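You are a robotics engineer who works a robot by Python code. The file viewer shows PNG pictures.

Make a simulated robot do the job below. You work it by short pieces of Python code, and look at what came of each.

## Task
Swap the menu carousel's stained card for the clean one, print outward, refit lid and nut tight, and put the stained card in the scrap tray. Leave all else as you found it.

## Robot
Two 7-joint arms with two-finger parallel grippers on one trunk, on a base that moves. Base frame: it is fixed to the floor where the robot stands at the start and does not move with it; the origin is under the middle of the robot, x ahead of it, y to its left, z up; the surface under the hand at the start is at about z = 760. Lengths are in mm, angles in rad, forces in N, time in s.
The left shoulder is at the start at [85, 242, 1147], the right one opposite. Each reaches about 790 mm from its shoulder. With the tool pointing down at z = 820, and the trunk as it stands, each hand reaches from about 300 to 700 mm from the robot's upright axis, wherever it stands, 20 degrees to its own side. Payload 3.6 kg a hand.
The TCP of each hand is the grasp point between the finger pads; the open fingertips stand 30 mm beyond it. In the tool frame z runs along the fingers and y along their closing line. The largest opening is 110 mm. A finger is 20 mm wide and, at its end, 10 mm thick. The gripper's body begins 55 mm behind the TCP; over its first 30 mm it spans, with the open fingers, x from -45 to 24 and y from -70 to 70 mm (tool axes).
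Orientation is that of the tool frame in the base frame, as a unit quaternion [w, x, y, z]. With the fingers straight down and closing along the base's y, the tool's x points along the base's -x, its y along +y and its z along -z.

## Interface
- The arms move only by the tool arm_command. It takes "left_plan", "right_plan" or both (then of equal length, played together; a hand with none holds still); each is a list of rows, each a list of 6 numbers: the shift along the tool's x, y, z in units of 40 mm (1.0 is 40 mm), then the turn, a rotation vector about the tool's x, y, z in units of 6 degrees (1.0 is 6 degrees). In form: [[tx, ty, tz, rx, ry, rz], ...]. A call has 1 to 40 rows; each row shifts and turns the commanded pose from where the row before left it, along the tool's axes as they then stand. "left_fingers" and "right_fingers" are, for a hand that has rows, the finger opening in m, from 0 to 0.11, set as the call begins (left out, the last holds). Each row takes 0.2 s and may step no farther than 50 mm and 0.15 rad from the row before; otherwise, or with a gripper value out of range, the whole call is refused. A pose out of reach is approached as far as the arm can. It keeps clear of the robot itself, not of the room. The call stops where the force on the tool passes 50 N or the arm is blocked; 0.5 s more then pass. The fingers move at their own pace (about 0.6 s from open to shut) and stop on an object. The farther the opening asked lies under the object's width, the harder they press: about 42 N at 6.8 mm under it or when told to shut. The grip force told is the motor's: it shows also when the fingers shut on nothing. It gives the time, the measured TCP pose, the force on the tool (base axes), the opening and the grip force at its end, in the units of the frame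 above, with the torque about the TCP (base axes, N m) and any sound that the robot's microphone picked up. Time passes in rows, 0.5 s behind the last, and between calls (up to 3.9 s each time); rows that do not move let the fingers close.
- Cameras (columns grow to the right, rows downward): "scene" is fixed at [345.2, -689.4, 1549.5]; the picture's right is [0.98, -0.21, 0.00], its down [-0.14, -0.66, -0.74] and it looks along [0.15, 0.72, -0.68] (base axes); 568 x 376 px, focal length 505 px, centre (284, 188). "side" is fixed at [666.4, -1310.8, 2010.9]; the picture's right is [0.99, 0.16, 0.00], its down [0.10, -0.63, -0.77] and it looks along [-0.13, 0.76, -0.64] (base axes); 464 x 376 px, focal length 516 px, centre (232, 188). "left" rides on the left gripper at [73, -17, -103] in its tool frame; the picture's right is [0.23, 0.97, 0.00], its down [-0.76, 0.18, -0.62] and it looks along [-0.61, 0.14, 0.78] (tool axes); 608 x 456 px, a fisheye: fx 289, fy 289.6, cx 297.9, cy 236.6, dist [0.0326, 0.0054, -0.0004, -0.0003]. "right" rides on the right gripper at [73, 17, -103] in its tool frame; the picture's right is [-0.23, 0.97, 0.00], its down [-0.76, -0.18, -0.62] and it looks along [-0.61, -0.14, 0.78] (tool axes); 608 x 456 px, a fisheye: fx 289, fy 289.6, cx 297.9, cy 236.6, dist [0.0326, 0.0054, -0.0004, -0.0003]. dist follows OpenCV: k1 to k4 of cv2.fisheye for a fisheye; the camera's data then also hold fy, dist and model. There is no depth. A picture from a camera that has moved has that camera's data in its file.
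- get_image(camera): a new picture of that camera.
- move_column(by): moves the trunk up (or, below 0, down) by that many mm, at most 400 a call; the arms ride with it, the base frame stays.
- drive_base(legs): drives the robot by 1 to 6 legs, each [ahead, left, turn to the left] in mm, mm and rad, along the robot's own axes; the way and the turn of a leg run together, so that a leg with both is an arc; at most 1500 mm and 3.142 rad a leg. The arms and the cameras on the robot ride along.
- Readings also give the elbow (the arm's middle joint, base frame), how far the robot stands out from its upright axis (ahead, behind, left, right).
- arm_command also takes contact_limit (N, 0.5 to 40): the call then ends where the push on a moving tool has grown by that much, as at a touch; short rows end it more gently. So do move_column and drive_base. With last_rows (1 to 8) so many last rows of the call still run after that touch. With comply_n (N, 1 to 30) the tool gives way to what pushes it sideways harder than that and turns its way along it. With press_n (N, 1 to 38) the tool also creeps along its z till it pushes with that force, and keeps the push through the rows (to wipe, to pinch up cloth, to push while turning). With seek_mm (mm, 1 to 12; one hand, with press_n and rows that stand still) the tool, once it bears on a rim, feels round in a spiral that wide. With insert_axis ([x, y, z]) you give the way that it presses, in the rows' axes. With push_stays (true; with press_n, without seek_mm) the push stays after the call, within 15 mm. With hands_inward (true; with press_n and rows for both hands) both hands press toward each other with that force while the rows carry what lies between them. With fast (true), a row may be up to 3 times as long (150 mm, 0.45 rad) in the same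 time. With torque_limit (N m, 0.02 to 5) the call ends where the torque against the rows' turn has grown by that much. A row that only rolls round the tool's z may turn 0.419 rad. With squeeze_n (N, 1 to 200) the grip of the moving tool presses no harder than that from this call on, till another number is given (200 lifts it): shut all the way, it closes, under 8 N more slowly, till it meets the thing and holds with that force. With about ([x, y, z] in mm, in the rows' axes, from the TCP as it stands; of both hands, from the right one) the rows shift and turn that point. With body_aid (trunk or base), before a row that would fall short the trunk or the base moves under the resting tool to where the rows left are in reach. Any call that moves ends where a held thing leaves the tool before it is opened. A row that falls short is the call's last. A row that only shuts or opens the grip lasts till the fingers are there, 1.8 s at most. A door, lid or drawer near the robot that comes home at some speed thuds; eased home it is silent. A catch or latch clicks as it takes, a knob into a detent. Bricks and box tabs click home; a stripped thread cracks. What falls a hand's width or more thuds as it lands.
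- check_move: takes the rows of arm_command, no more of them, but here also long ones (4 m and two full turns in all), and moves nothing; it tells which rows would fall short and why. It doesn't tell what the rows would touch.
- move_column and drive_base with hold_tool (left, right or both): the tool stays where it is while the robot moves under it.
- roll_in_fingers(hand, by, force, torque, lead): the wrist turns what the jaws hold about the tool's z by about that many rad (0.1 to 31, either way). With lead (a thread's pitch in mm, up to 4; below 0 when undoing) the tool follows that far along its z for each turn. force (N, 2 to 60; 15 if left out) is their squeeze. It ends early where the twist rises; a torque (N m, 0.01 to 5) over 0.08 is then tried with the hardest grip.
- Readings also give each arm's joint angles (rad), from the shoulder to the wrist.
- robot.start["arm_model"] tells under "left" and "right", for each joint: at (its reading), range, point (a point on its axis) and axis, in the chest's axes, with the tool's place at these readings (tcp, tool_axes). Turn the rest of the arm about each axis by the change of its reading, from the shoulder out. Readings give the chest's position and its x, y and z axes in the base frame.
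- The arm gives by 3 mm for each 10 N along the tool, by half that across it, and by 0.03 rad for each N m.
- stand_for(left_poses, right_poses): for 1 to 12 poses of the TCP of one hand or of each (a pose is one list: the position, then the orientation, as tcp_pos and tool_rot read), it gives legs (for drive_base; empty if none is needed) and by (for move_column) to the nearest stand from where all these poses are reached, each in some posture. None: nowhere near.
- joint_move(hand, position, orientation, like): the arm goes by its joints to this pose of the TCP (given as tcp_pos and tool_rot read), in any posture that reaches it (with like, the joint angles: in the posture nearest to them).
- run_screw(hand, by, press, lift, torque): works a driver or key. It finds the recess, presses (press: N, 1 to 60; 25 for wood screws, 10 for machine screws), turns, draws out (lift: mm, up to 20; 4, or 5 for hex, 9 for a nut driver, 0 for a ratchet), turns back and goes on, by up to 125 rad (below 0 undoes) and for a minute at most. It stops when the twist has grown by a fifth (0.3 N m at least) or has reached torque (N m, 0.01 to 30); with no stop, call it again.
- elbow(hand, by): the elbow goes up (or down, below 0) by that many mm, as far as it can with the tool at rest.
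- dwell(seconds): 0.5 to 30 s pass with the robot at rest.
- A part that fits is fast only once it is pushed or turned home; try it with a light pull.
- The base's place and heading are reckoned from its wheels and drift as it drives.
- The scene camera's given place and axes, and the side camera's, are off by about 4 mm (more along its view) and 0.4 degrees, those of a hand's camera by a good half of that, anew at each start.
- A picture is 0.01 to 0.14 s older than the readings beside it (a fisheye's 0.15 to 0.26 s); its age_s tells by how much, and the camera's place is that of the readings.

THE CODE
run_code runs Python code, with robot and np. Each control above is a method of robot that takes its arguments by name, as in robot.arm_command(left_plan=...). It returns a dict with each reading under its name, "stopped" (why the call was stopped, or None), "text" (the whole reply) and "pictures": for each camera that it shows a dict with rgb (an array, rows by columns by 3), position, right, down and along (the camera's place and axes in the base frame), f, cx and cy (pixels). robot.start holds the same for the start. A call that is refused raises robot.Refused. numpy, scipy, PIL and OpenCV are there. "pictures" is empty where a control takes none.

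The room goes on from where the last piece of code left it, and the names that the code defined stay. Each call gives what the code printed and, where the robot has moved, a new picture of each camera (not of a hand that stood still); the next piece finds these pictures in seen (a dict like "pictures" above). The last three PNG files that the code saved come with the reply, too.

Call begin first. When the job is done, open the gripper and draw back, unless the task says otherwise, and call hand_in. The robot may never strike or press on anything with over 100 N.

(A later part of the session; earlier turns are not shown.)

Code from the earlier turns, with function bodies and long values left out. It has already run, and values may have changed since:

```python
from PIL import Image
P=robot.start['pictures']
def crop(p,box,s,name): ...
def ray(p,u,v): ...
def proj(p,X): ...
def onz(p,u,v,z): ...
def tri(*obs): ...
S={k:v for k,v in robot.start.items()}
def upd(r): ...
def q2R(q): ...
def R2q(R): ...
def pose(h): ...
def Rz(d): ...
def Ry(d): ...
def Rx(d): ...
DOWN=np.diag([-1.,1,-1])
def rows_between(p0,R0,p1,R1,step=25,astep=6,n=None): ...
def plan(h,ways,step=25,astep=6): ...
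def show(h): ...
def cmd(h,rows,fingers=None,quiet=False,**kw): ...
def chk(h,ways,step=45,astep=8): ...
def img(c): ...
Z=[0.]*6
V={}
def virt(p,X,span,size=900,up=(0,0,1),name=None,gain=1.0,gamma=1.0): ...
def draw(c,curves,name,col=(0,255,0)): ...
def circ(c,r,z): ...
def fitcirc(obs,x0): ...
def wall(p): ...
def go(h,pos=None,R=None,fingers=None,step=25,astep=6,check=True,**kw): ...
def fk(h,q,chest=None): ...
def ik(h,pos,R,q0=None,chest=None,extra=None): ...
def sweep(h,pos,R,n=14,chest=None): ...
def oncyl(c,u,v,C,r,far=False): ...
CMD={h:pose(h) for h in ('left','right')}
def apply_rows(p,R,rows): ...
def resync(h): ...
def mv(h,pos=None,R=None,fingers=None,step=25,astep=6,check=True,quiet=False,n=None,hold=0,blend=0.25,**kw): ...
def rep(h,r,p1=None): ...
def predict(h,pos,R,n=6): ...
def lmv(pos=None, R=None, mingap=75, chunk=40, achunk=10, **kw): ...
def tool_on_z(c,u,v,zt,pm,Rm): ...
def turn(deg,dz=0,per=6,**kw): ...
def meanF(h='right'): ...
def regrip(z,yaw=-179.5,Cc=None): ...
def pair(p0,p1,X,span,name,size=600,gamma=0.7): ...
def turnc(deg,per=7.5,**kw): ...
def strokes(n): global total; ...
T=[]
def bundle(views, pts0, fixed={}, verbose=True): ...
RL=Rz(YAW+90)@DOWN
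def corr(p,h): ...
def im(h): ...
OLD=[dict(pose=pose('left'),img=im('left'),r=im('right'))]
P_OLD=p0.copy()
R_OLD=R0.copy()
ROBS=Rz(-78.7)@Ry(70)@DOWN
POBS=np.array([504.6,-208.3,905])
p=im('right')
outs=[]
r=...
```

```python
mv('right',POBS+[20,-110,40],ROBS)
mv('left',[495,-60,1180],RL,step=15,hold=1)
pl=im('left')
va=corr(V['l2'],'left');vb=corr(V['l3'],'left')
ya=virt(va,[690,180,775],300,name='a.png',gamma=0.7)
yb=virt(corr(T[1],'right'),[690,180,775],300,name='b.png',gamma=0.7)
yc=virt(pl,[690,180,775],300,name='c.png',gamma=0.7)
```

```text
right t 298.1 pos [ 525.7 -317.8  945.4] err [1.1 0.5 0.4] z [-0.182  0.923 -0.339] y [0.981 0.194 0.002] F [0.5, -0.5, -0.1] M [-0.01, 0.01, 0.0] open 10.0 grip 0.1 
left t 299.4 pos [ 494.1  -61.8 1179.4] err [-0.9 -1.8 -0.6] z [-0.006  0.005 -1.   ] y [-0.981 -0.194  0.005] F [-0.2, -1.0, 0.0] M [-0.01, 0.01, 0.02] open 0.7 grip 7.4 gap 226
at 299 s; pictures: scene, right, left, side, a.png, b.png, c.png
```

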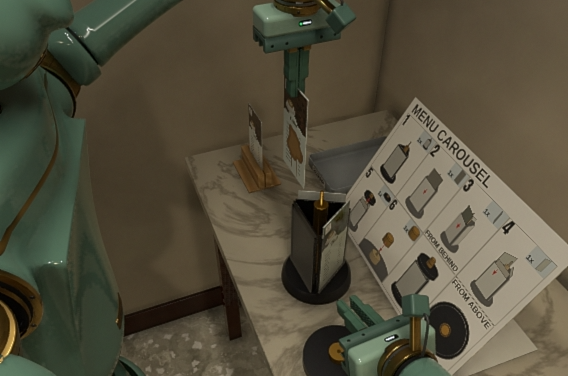

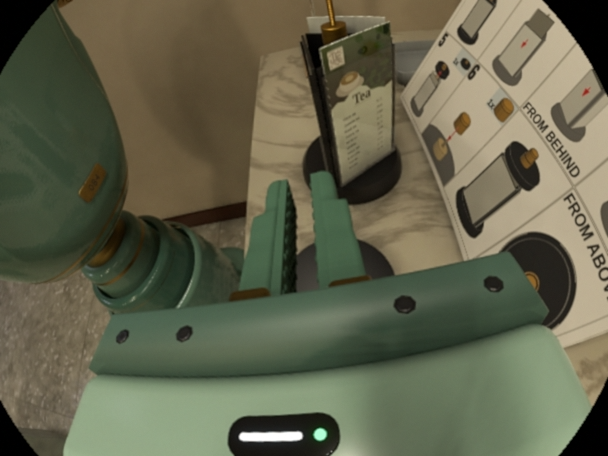

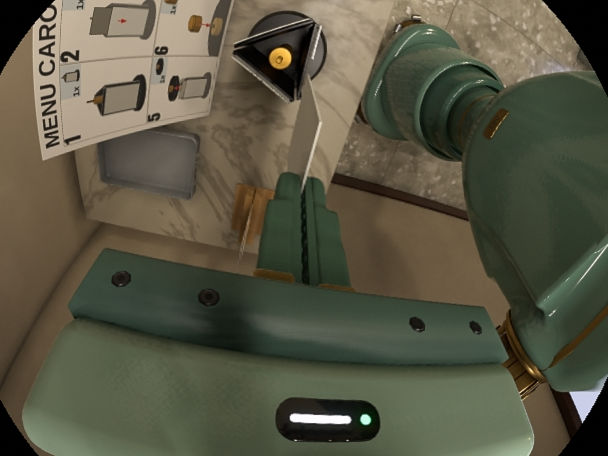

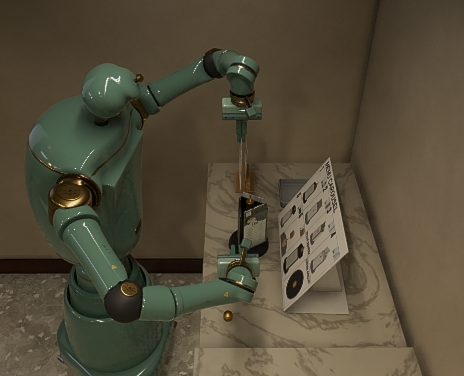

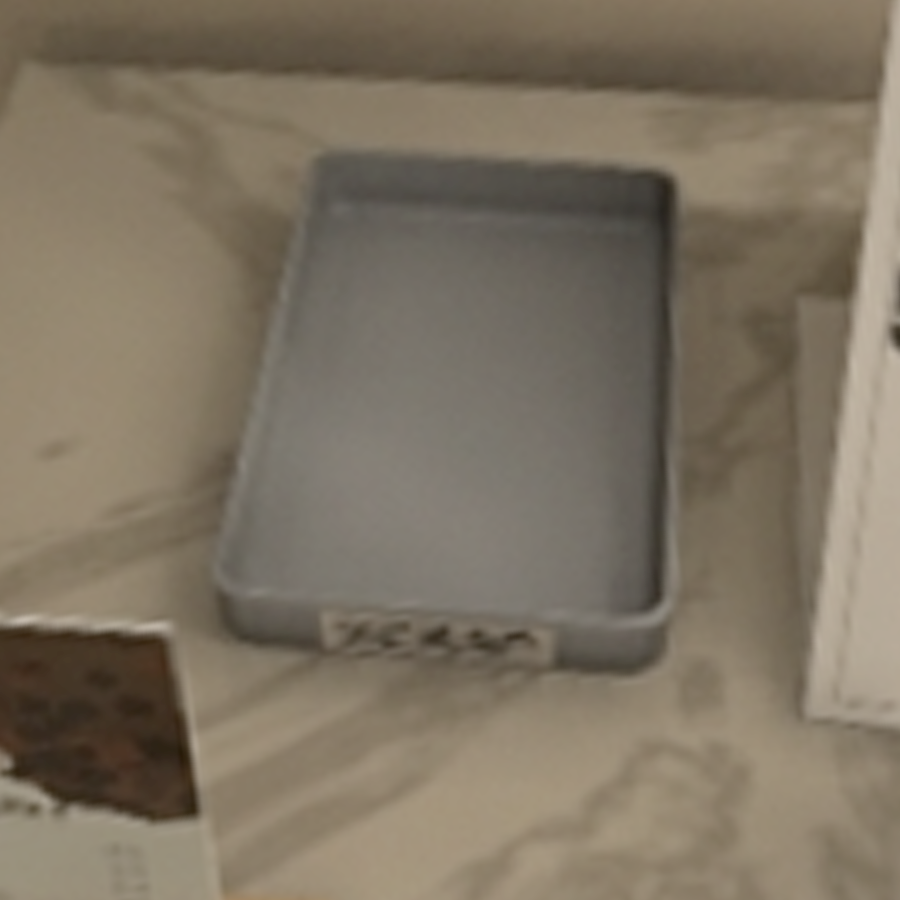

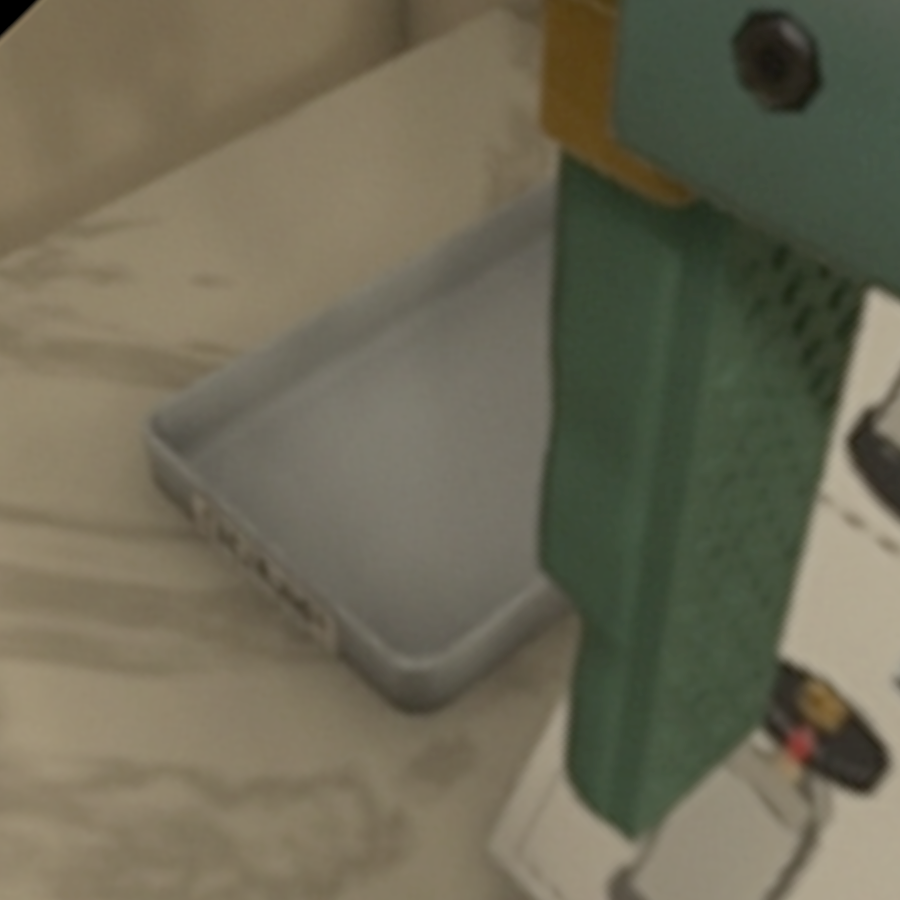

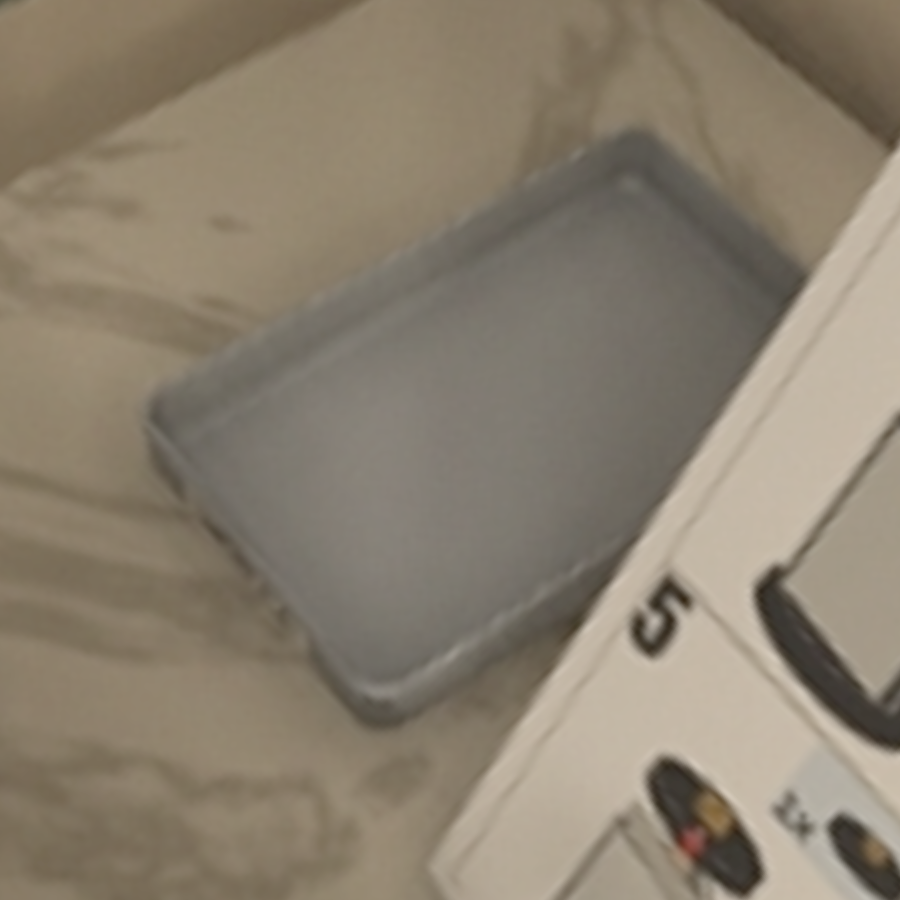

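```python
print('near-left',tri((ya,213,588),(yb,142,424),(yc,138,414)))
print('near-right',tri((ya,677,622),(yb,410,678),(yc,372,704)))
print('far-left',tri((ya,313,149),(yc,640,120)))
for uv in [(213,588),(677,622),(313,149),(680,171)]: print(onz(ya,*uv,786))
print('sheet corner',tri((ya,806,716),(yb,489,850),(yc,430,866)))
print('sheet top-left',tri((pl,43,158),(corr(V['l1'],'left'),333,290),(P['scene'],416,97),(P['side'],329.6,157)),tri((pl,43,158),(P['scene'],416,97),(P['side'],329.6,157)))
ka=virt(va,[478,227,900],160,name='a.png',gamma=0.8)
kb=virt(pl,[478,227,900],160,name='b.png',gamma=0.8)
kc=virt(vb,[478,227,900],160,name='c.png',gamma=0.8)
def worstgap(pos,R,chest=None):
    best=None
    for q0 in ([1.7,0.9,-1.5,1.8,-2.1,2.0,-1.2],[1.3,0.8,-1.0,1.5,-2.3,2.2,-1.0]):
        q,e,pts=ik('left',np.array(pos,float),R,q0,chest,extra=lambda pts,q:[0.02*(wall(pts[3])+200)])
        if best is None or wall(pts[3])<best[0]: best=(round(wall(pts[3])),round(e,1),np.round(q,2),np.round(pts[3]))
    return best
for pitch in (0,30,45,60):
    Rt=Rz(10)@Ry(-pitch)@Rz(90)@DOWN
    tip=np.array([770,190,768.]) if pitch else np.array([700,180,768.]);pos=tip-178*Rt[:,2]
    print(pitch,pos,worstgap(pos,Rt))
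```

```text
near-left (array([602.669, 230.678, 792.037]), [0.5, 1.9, 1.5])
near-right (array([619.57 ,  95.22 , 799.241]), [1.8, 0.6, 1.6])
far-left (array([814.469, 265.756, 792.252]), [0.8, 0.8])
[606.55  232.967 786.   ]
[628.327  94.442 786.   ]
[821.268 267.786 786.   ]
[842.595 128.597 786.   ]
sheet corner (array([616.872,  53.616, 770.804]), [2.0, 1.0, 1.8])
sheet top-left (array([752.329,  86.017, 980.372]), [39.6, 100.9, 38.9, 26.6]) (array([ 760.561,   66.784, 1027.671]), [4.5, 4.9, 3.8])
0 [700. 180. 946.] (248, np.float64(1.0), array([ 1.73,  0.43, -1.54,  0.48, -2.2 ,  1.89, -1.95]), array([ 410.,  167., 1140.]))
30 [682.352 174.545 922.153] (115, np.float64(0.2), array([ 1.6 ,  0.89, -1.53,  1.45, -2.41,  1.31, -1.09]), array([ 332.,  288., 1115.]))
45 [646.047 168.144 893.865] (79, np.float64(0.1), array([ 1.45,  1.04, -1.55,  1.77, -2.84,  1.15, -0.64]), array([ 290.,  318., 1092.]))
60 [618.189 163.232 857.   ] (58, np.float64(103.1), array([ 0.84,  1.08, -0.9 ,  1.77, -2.84,  0.87, -0.84]), array([ 230.,  330., 1027.]))
at 299 s; pictures: a.png, b.png, c.png
```

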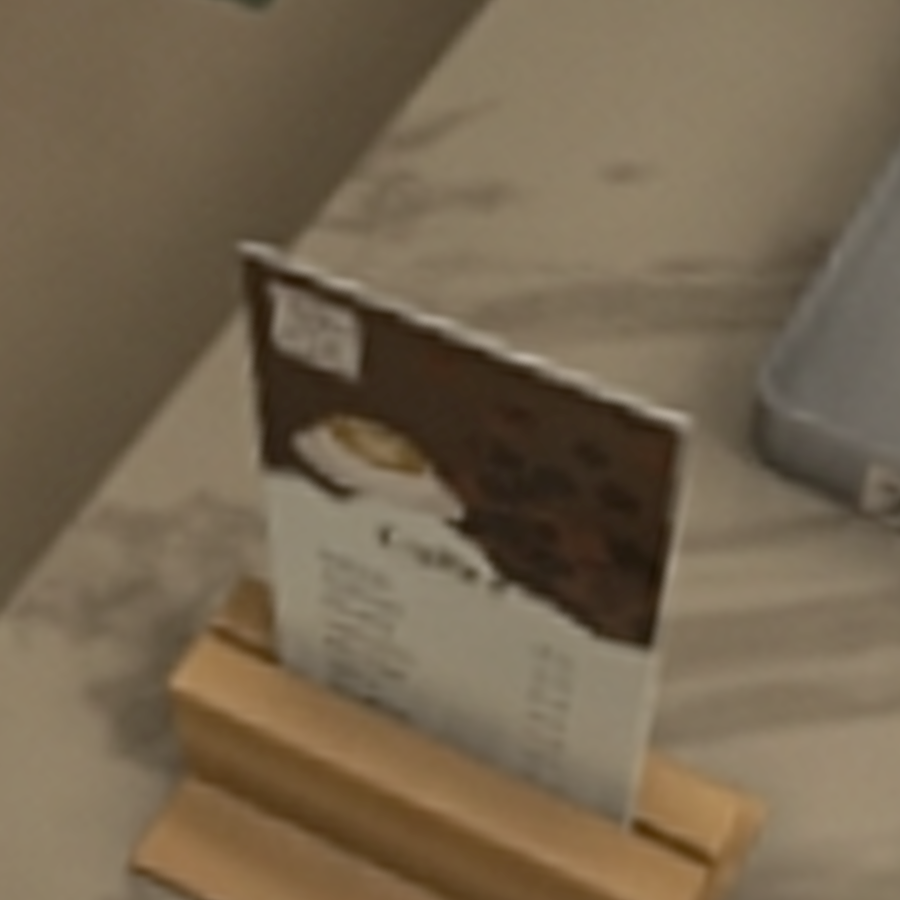

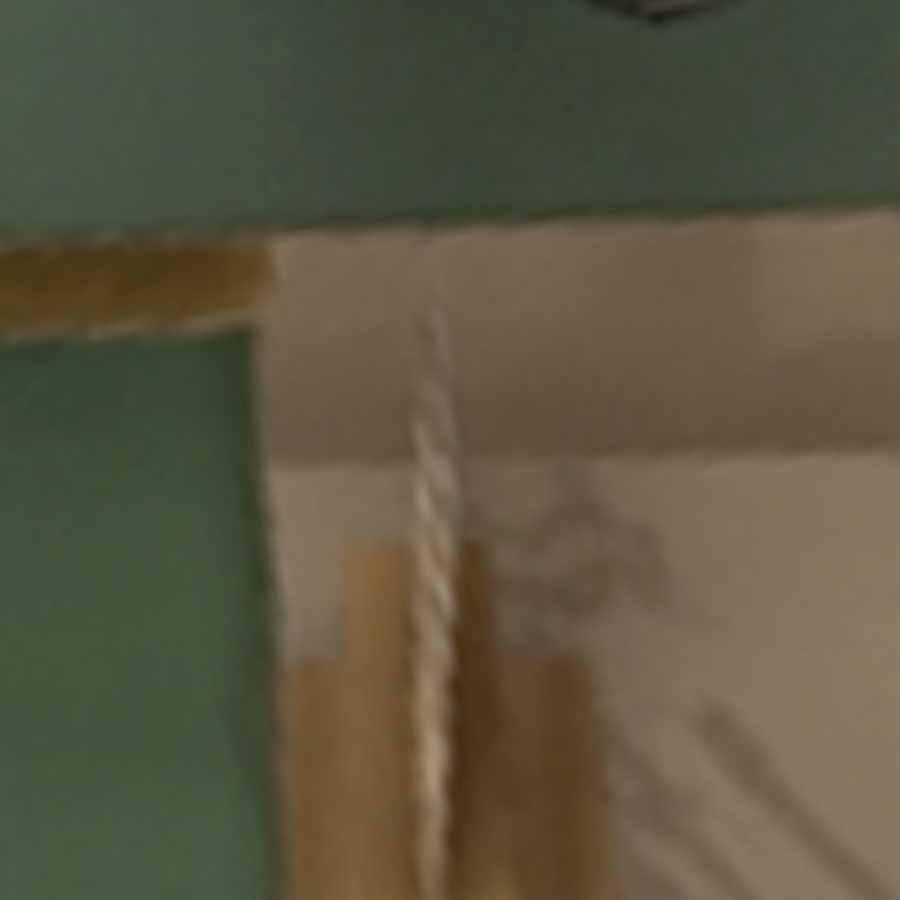

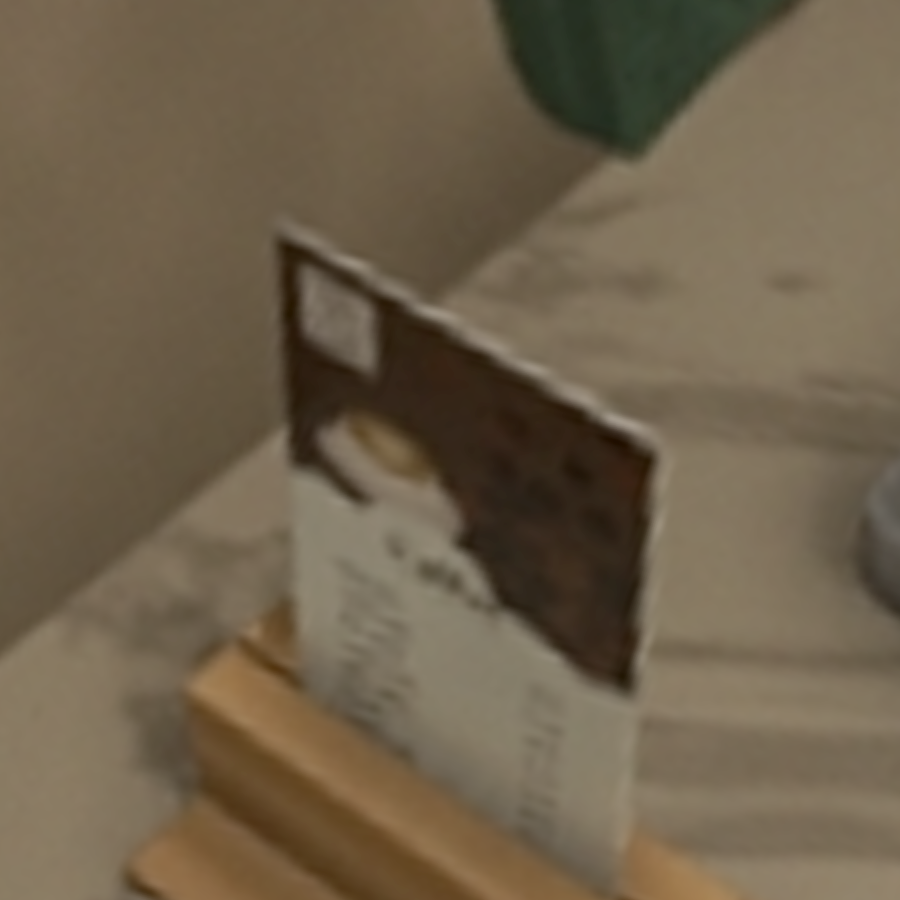

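```python
TC=np.array([718.5,180.]);tu=np.array([np.cos(np.radians(9.3)),np.sin(np.radians(9.3))])
def Rtray(pitch): return Rz(9.3)@Ry(-pitch)@Rz(90)@DOWN
tip=np.r_[TC+85*tu,767]
ways=[(np.array([590,60,1150.]),Rtray(0)),(np.array([650,160,1060.]),Rtray(20)),(tip+[0,0,60]-178.5*Rtray(45)[:,2],Rtray(45)),(tip-178.5*Rtray(45)[:,2],Rtray(45))]
rows=[];p,R=CMD['left']
for p1,R1 in ways:
    print(p1,worstgap(p1,R1));rows+=rows_between(p,R,p1,R1,40,8);p,R=p1,R1
print(robot.check_move(left_plan=rows)['text'])
```

```text
[ 590.   60. 1150.] (188, np.float64(0.3), array([ 2.18,  0.61, -1.63,  1.3 , -2.14,  2.32, -1.55]), array([ 363.,  220., 1257.]))
[ 650.  160. 1060.] (120, np.float64(0.2), array([ 1.96,  0.87, -1.59,  1.45, -2.24,  1.77, -1.37]), array([ 334.,  284., 1192.]))
[677.823 173.339 953.219] (88, np.float64(0.1), array([ 1.58,  1.  , -1.52,  1.68, -2.68,  1.19, -0.82]), array([ 305.,  311., 1115.]))
[677.823 173.339 893.219] (95, np.float64(0.1), array([ 1.41,  0.97, -1.46,  1.62, -2.78,  1.1 , -0.75]), array([ 305.,  304., 1082.]))
every row is in reach
at 299 s; pictures: scene, side
```

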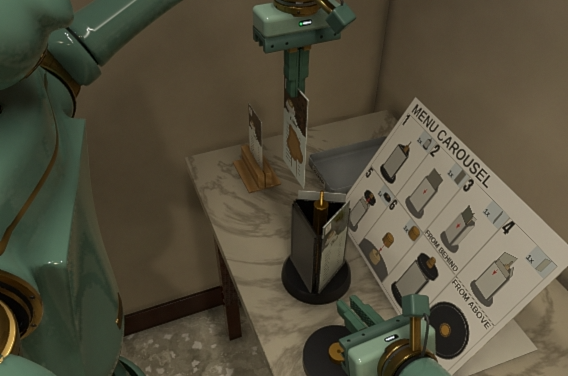

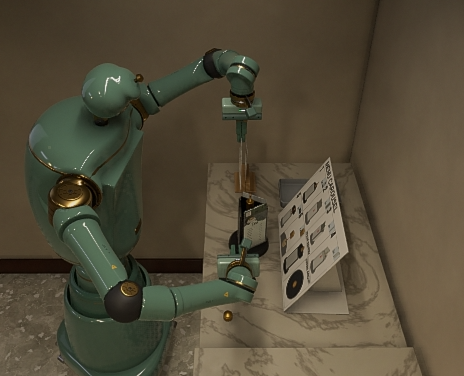

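```python
lmv(*ways[0],mingap=70,chunk=50,step=15)
lmv(*ways[1],mingap=70,step=15)
lmv(*ways[2],mingap=70,step=12)
print(S['left_joint angles'],S['left_elbow'])
p=im('left');virt(p,[740,185,790],300,name='a.png',gamma=0.7)
```

```text
left t 303.6 pos [ 592.4   61.  1150.9] err [2.4 1.  0.9] z [ 0.001  0.004 -1.   ] y [-0.987 -0.159 -0.002] F [-0.7, 0.4, 0.7] M [0.02, -0.04, 0.01] open 0.7 grip 7.3 gap 187
left t 307.8 pos [ 650.9  158.5 1061.7] err [ 0.9 -1.5  1.7] z [ 0.335  0.053 -0.941] y [-0.929 -0.149 -0.339] F [0.0, -0.5, -0.5] M [-0.01, -0.01, 0.02] open 0.7 grip 7.5 gap 120
left t 311.4 pos [676.8 172.9 950.4] err [-1.  -0.4 -2.8] z [ 0.699  0.115 -0.705] y [-0.697 -0.111 -0.709] F [0.3, 0.0, -0.2] M [0.01, -0.03, 0.0] open 0.7 grip 7.8 gap 88
[1.508, 0.998, -1.428, 1.686, -2.712, 1.23, -0.864] [302.7, 310.4, 1103.2]
at 311 s; pictures: scene, left, side, a.png
```

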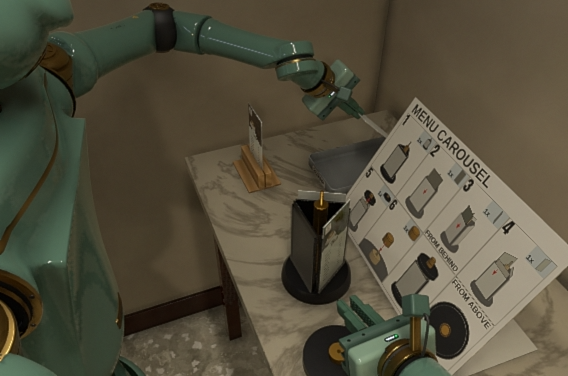

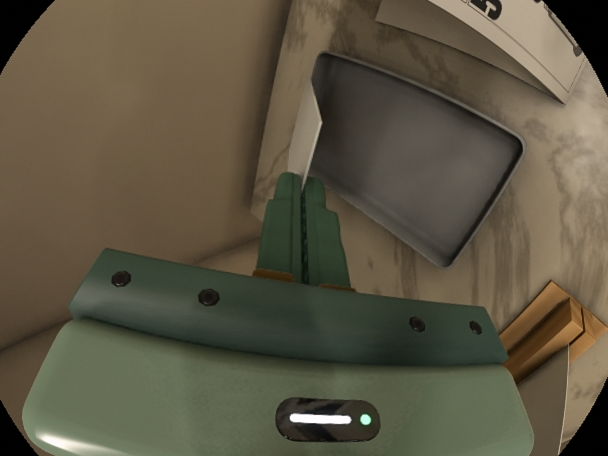

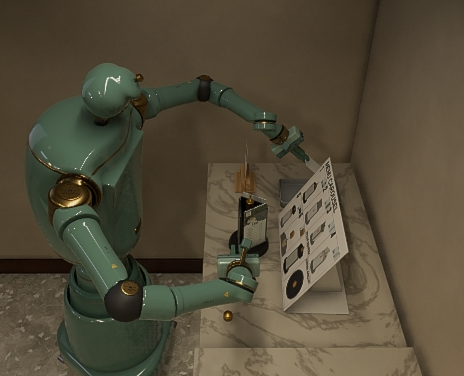

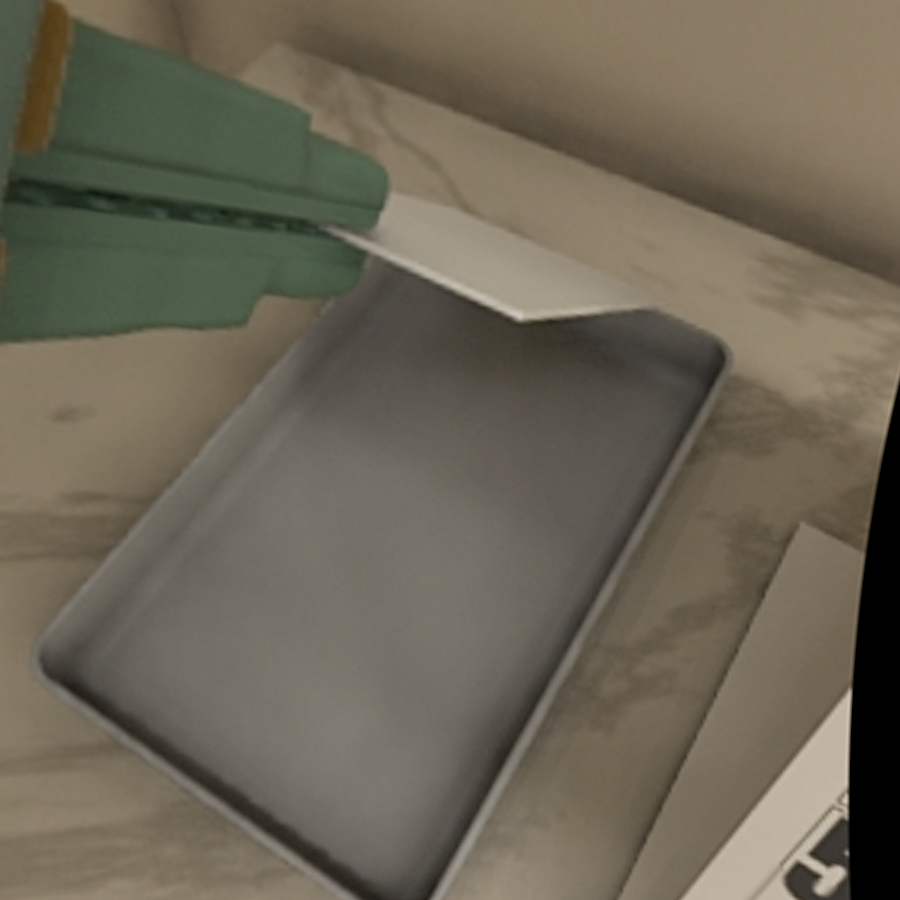

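```python
Rt=Rtray(45);pT=ways[3][0]
mv('left',pT+[0,0,14],Rt,step=6,contact_limit=2.5)
r=mv('left',pT+[0,0,0],Rt,step=1.5,contact_limit=2,hold=2)
p=im('left');c=virt(p,[740,185,790],300,gamma=0.7)
pm,Rm=pose('left')
cardo=np.array([pm+Rm@np.array([x,0,z]) for x,z in ((41.5,15),(41.5,178.5),(-41.5,178.5),(-41.5,15))])
tr=np.array([(602.7,230.7,793),(622,95,793),(835,129,793),(814.5,265.8,793),(602.7,230.7,793)])
draw(c,[cardo,tr,tr-[0,0,28]],'a.png')
```

```text
left t 313.7 pos [678.2 173.7 907.2] err [ 0.4  0.4 -0. ] z [ 0.699  0.115 -0.705] y [-0.697 -0.111 -0.709] F [-0.5, 0.0, -0.9] M [0.01, -0.01, -0.01] open 0.7 grip 7.2 gap 93
left t 316.3 pos [676.8 172.7 893.7] err [-1.  -0.6  0.5] z [ 0.699  0.115 -0.705] y [-0.697 -0.111 -0.709] F [0.4, -0.1, 0.1] M [-0.03, -0.04, 0.01] open 0.7 grip 7.3 gap 95
at 316 s; pictures: scene, left, side, a.png
```

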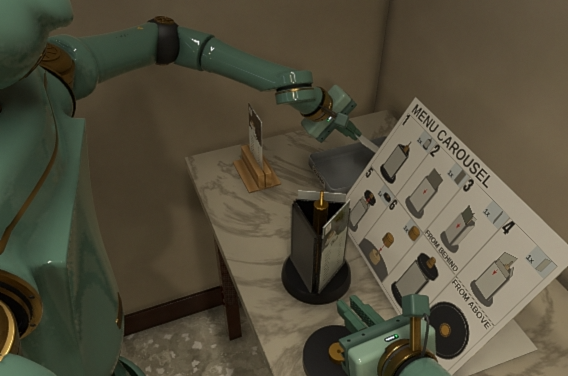

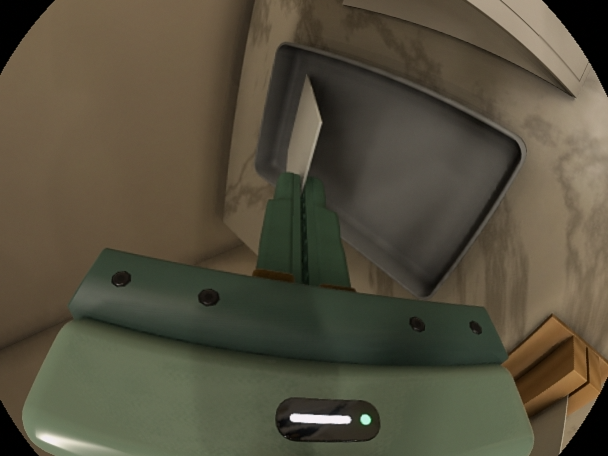

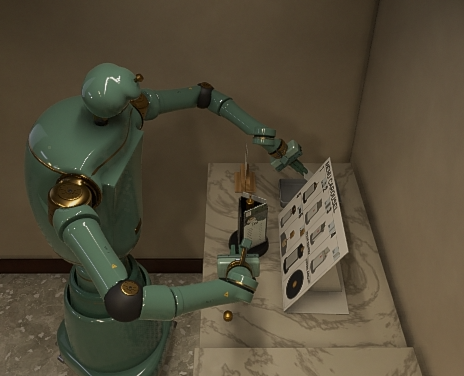

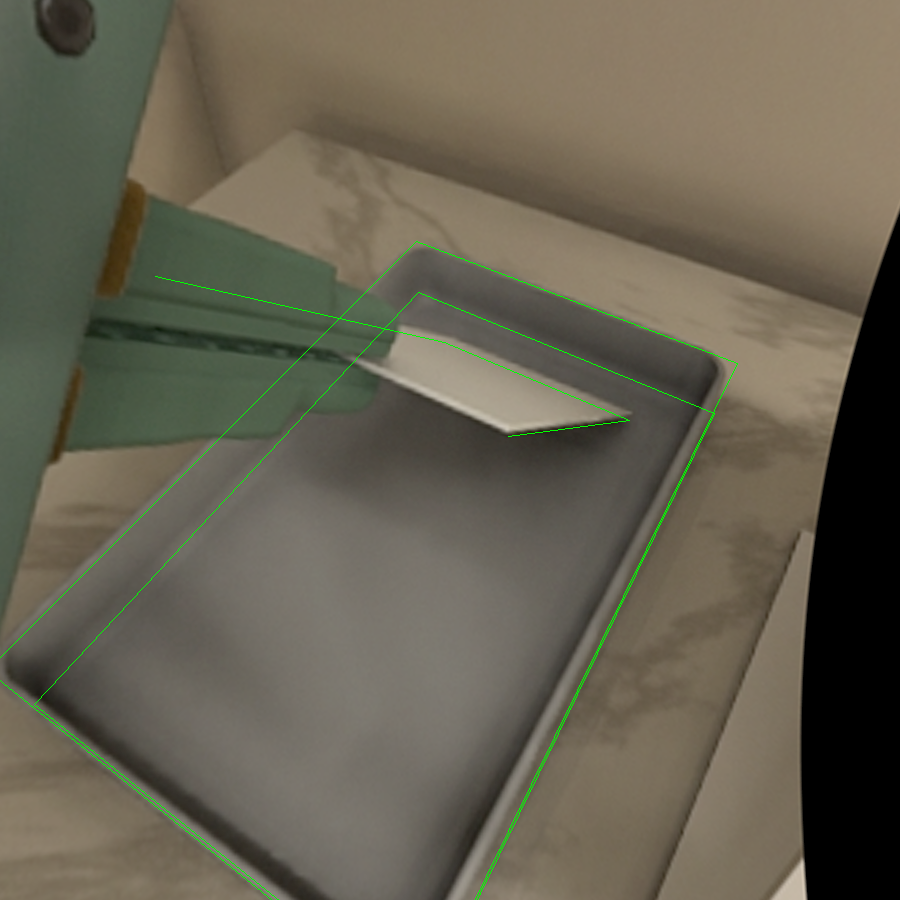

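```python
r=mv('left',pT+[0,0,-2],Rt,step=1,contact_limit=2,hold=1)
for o in (5,12,22,34,46,58,70,82,94):
    r=cmd('left',[Z],fingers=o,quiet=True)
rep('left',r)
p=im('left');c=virt(p,[720,185,790],300,gamma=0.7,name='a.png')
```

```text
left t 317.3 pos [677.3 172.9 891.2] err [-0.5 -0.4 -0. ] z [ 0.7    0.116 -0.704] y [-0.696 -0.11  -0.71 ] F [0.4, -0.5, 0.6] M [-0.05, -0.06, -0.02] open 0.7 grip 7.6 gap 93
left t 322.3 pos [678.4 172.3 891.9]  z [ 0.696  0.123 -0.707] y [-0.697 -0.117 -0.707] F [-0.2, -0.3, 0.2] M [0.01, -0.02, 0.02] open 94.7 grip 0.1 gap 93
at 322 s; pictures: scene, left, side, a.png
```

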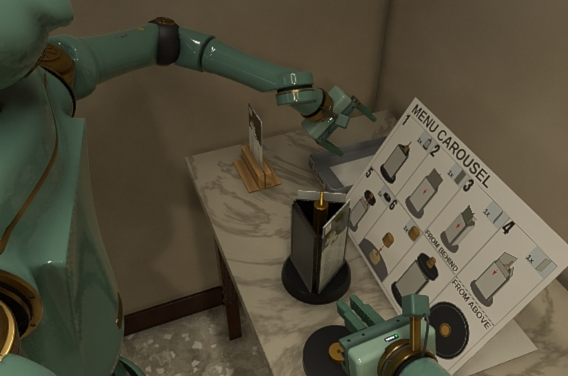

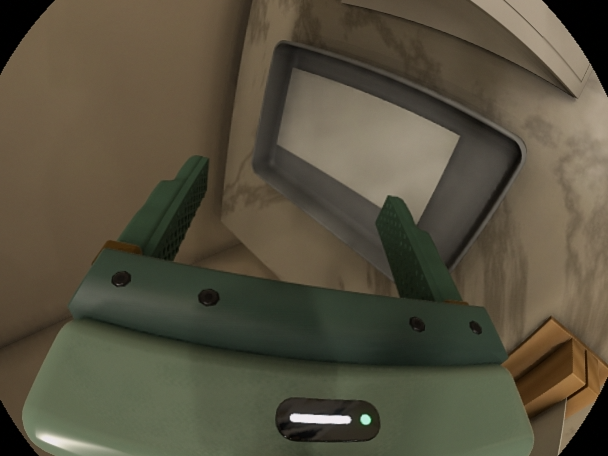

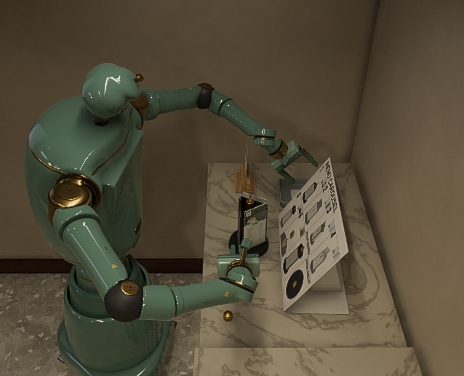

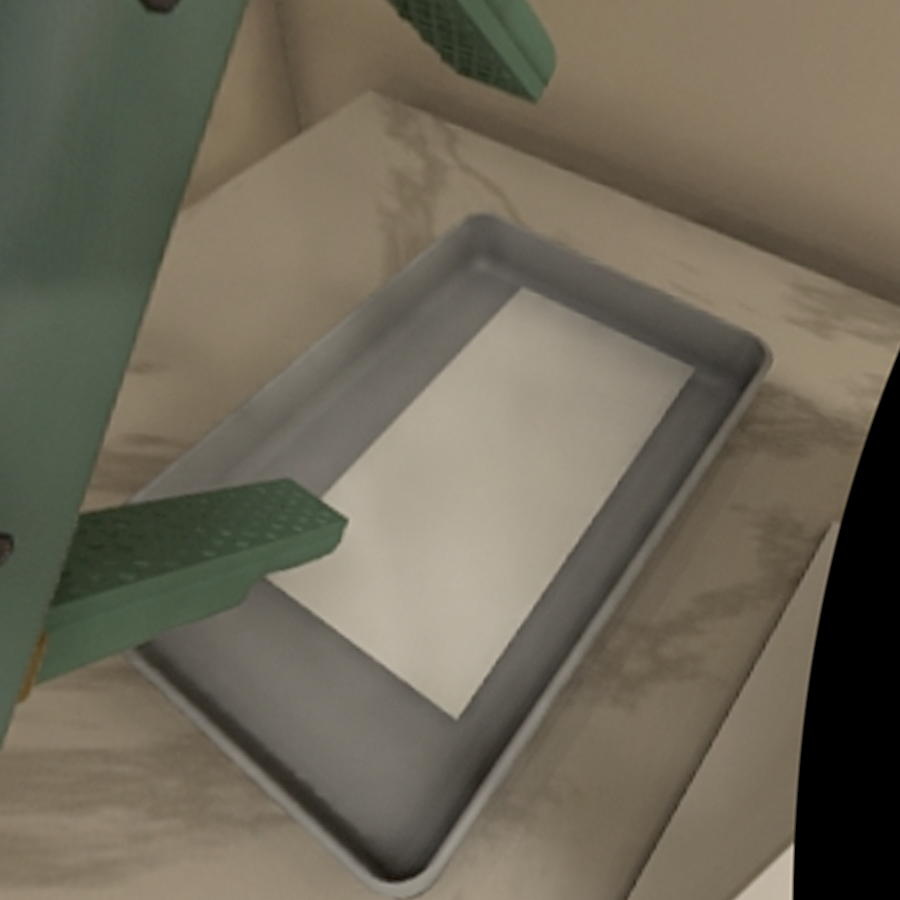

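```python
print('clean L',tri((ka,240,245),(kc,280,228),(P['scene'],249,103)),'clean R',tri((ka,690,419),(kc,662,441),(P['scene'],261.5,122)))
lmv(*ways[2],mingap=70,fingers=30)
lmv(*ways[1],mingap=70)
lmv([560,80,1000],RL,mingap=70)
r=upd(robot.move_column(by=150));print(r['text']);resync('left');resync('right')
for z in (945,1000,1040):
    print(z,worstgap([476,227,z],RL))
```

```text
clean L (array([473.409, 269.912, 925.102]), [2.5, 1.0, 3.2]) clean R (array([486.679, 184.671, 930.105]), [2.1, 1.2, 3.2])
left t 323.9 pos [677.3 173.7 954. ] err [-0.5  0.4  0.8] z [ 0.696  0.113 -0.709] y [-0.7   -0.112 -0.705] F [-0.1, 1.0, 0.4] M [-0.03, 0.0, 0.0] open 30.6 grip 0.1 gap 89
left t 326.2 pos [ 651.   160.3 1061.3] err [1.  0.3 1.3] z [ 0.339  0.055 -0.939] y [-0.927 -0.148 -0.344] F [-0.5, 0.0, -0.1] M [0.04, 0.01, -0.01] open 30.6 grip 0.1 gap 119
left t 329.7 pos [561.1  80.8 998.6] err [ 1.1  0.8 -1.4] z [-0.004  0.001 -1.   ] y [-0.981 -0.196  0.004] F [0.7, -0.3, 0.0] M [0.0, -0.02, 0.01] open 30.6 grip 0.1 gap 130
time_s: 332.1
left_tcp_pos: [560.9, 79.5, 1147.5]
left_tool_rot: [0.0, 0.773, -0.634, 0.003]
left_ft_force: [0.3, -0.2, -0.6]
left_moment: [-0.02, 0.0, 0.0]
left_opening: 30.6
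left_grip_force: 0.1
left_joint angles: [1.815, 0.721, -1.719, 1.447, -2.037, 1.885, -1.257]
left_elbow: [322.4, 246.9, 1340.9]
right_tcp_pos: [524.0, -319.3, 1094.5]
right_tool_rot: [-0.445, 0.52, 0.631, 0.365]
right_ft_force: [-0.1, 0.0, -0.6]
right_moment: [0.0, 0.0, 0.03]
right_opening: 10.0
right_grip_force: 0.1
right_joint angles: [1.157, 0.74, -1.222, 1.304, -1.107, 1.482, -1.967]
right_elbow: [297.1, -609.3, 1189.7]
trunk travel left (down, up): [-413.0, 350.0]
robot x, y, heading: [30.3, -175.9, -0.004]
stands out: [592.0, 298.0, 496.0, 505.0]
chest position: [51.9, -177.1, 1298.1]
chest axes: [[0.9978, -0.0043, -0.0667], [0.0043, 1.0, 0.0], [0.0667, -0.0003, 0.9978]]
stops so far: 1
945 (55, np.float64(0.1), array([ 1.17,  1.11, -1.45,  1.58, -2.22,  1.51, -1.32]), array([ 221.,  331., 1226.]))
1000 (46, np.float64(0.1), array([ 1.31,  1.17, -1.48,  1.66, -2.21,  1.64, -1.36]), array([ 216.,  339., 1251.]))
1040 (42, np.float64(0.1), array([ 1.38,  1.19, -1.45,  1.7 , -2.23,  1.76, -1.4 ]), array([ 213.,  343., 1264.]))
at 332 s; pictures: scene, right, left, side
```

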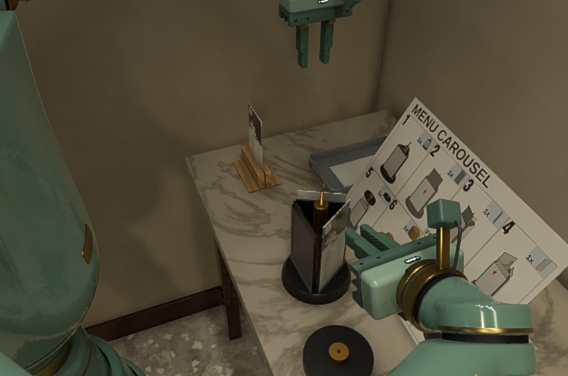

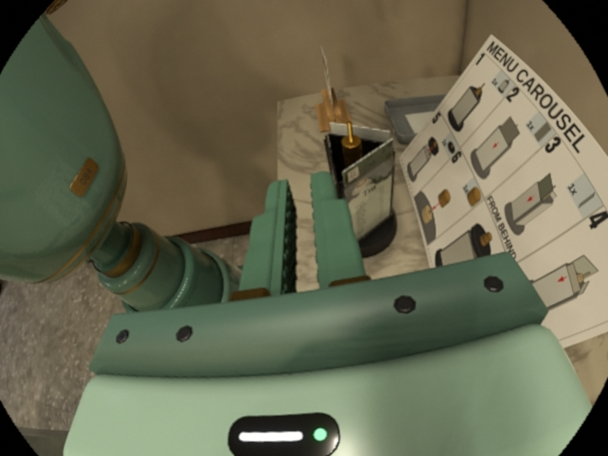

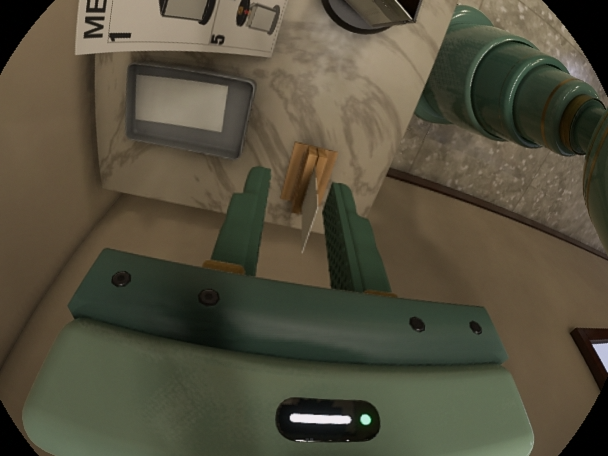

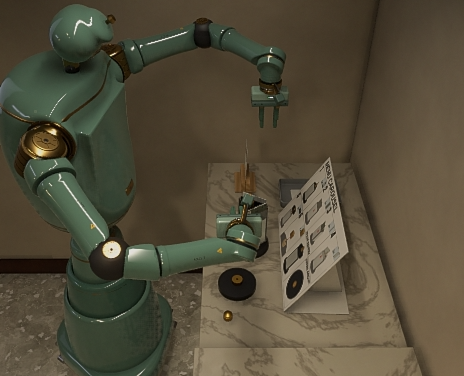

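```python
KV=[corr(seen['left'],'left')];KR=corr(seen['right'],'right')
sv=S['chest axes'];S['chest axes']=[[1,-0.0043,0],[0.0043,1,0],[0,0,1]]
for cz in (1400,1440,1470,1500):
    for z in (943,990):
        print(cz,z,worstgap([478,227,z],RL,chest=[30,-177,cz]))
S['chest axes']=sv
```

```text
1400 943 (100, np.float64(0.2), array([ 0.94,  0.88, -1.44,  1.19, -2.18,  1.28, -1.38]), array([ 232.,  286., 1273.]))
1400 990 (82, np.float64(0.1), array([ 1.02,  0.97, -1.45,  1.33, -2.2 ,  1.39, -1.37]), array([ 225.,  304., 1298.]))
1440 943 (122, np.float64(0.2), array([ 0.87,  0.79, -1.42,  1.03, -2.16,  1.2 , -1.43]), array([ 237.,  266., 1289.]))
1440 990 (97, np.float64(0.2), array([ 0.95,  0.9 , -1.44,  1.21, -2.18,  1.3 , -1.38]), array([ 230.,  289., 1317.]))
1470 943 (143, np.float64(0.3), array([ 0.84,  0.71, -1.42,  0.88, -2.11,  1.13, -1.48]), array([ 244.,  245., 1302.]))
1470 990 (112, np.float64(0.2), array([ 0.89,  0.83, -1.42,  1.1 , -2.18,  1.24, -1.41]), array([ 234.,  275., 1328.]))
1500 943 (173, np.float64(0.5), array([ 0.82,  0.6 , -1.44,  0.66, -2.01,  1.05, -1.57]), array([ 253.,  216., 1316.]))
1500 990 (130, np.float64(0.2), array([ 0.87,  0.76, -1.44,  0.97, -2.12,  1.16, -1.44]), array([ 241.,  258., 1344.]))
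at 332 s; pictures: none, as the robot has not moved
```

```python
lmv([540,100,1020],RL,mingap=75)
KV.append(im('left'))
r=upd(robot.move_column(by=165));resync('left');resync('right');print(S['chest position'],S['left_tcp_pos'],wall(S['left_elbow']),r['stopped'])
lmv([500,140,1030],RL,mingap=75,chunk=50)
KV.append(im('left'))
lmv([479,227,985],RL,mingap=75,chunk=30)
mv('left',hold=1);KV.append(im('left'))
print(S['chest position'])
kv=[virt(p,[479,227,890],170,name=n,gamma=0.7,size=1000) for p,n in zip(KV[-3:],('a.png','b.png','c.png'))]
```

```text
left t 335.1 pos [ 539.6  102.  1020.1] err [-0.4  2.   0.1] z [-0.007 -0.002 -1.   ] y [-0.981 -0.194  0.007] F [0.0, 0.6, 0.0] M [-0.02, 0.0, -0.02] open 30.6 grip 0.1 gap 134
[32.5, -176.2, 1463.7] [540.0, 100.0, 1184.8] 147.62352743000002 None
left t 341.1 pos [ 501.9  139.3 1031.7] err [ 1.9 -0.7  1.7] z [ 0.002 -0.004 -1.   ] y [-0.98  -0.197 -0.001] F [0.3, -1.0, 0.1] M [-0.01, -0.01, 0.01] open 30.6 grip 0.0 gap 137
left t 344.6 pos [478.2 227.9 987.1] err [-0.8  0.9  2.1] z [-0.006 -0.001 -1.   ] y [-0.98  -0.197  0.006] F [-0.5, -0.7, 0.5] M [-0.02, -0.01, -0.01] open 30.6 grip 0.1 gap 113
left t 345.0 pos [478.1 227.9 987.1] err [-0.7  0.7  1.6] z [-0.006 -0.001 -1.   ] y [-0.98  -0.197  0.006] F [-0.2, 1.1, -0.1] M [-0.02, -0.01, -0.01] open 30.6 grip 0.1 gap 113
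[31.9, -176.9, 1464.3]
at 345 s; pictures: scene, right, left, side, a.png, b.png, c.png
```

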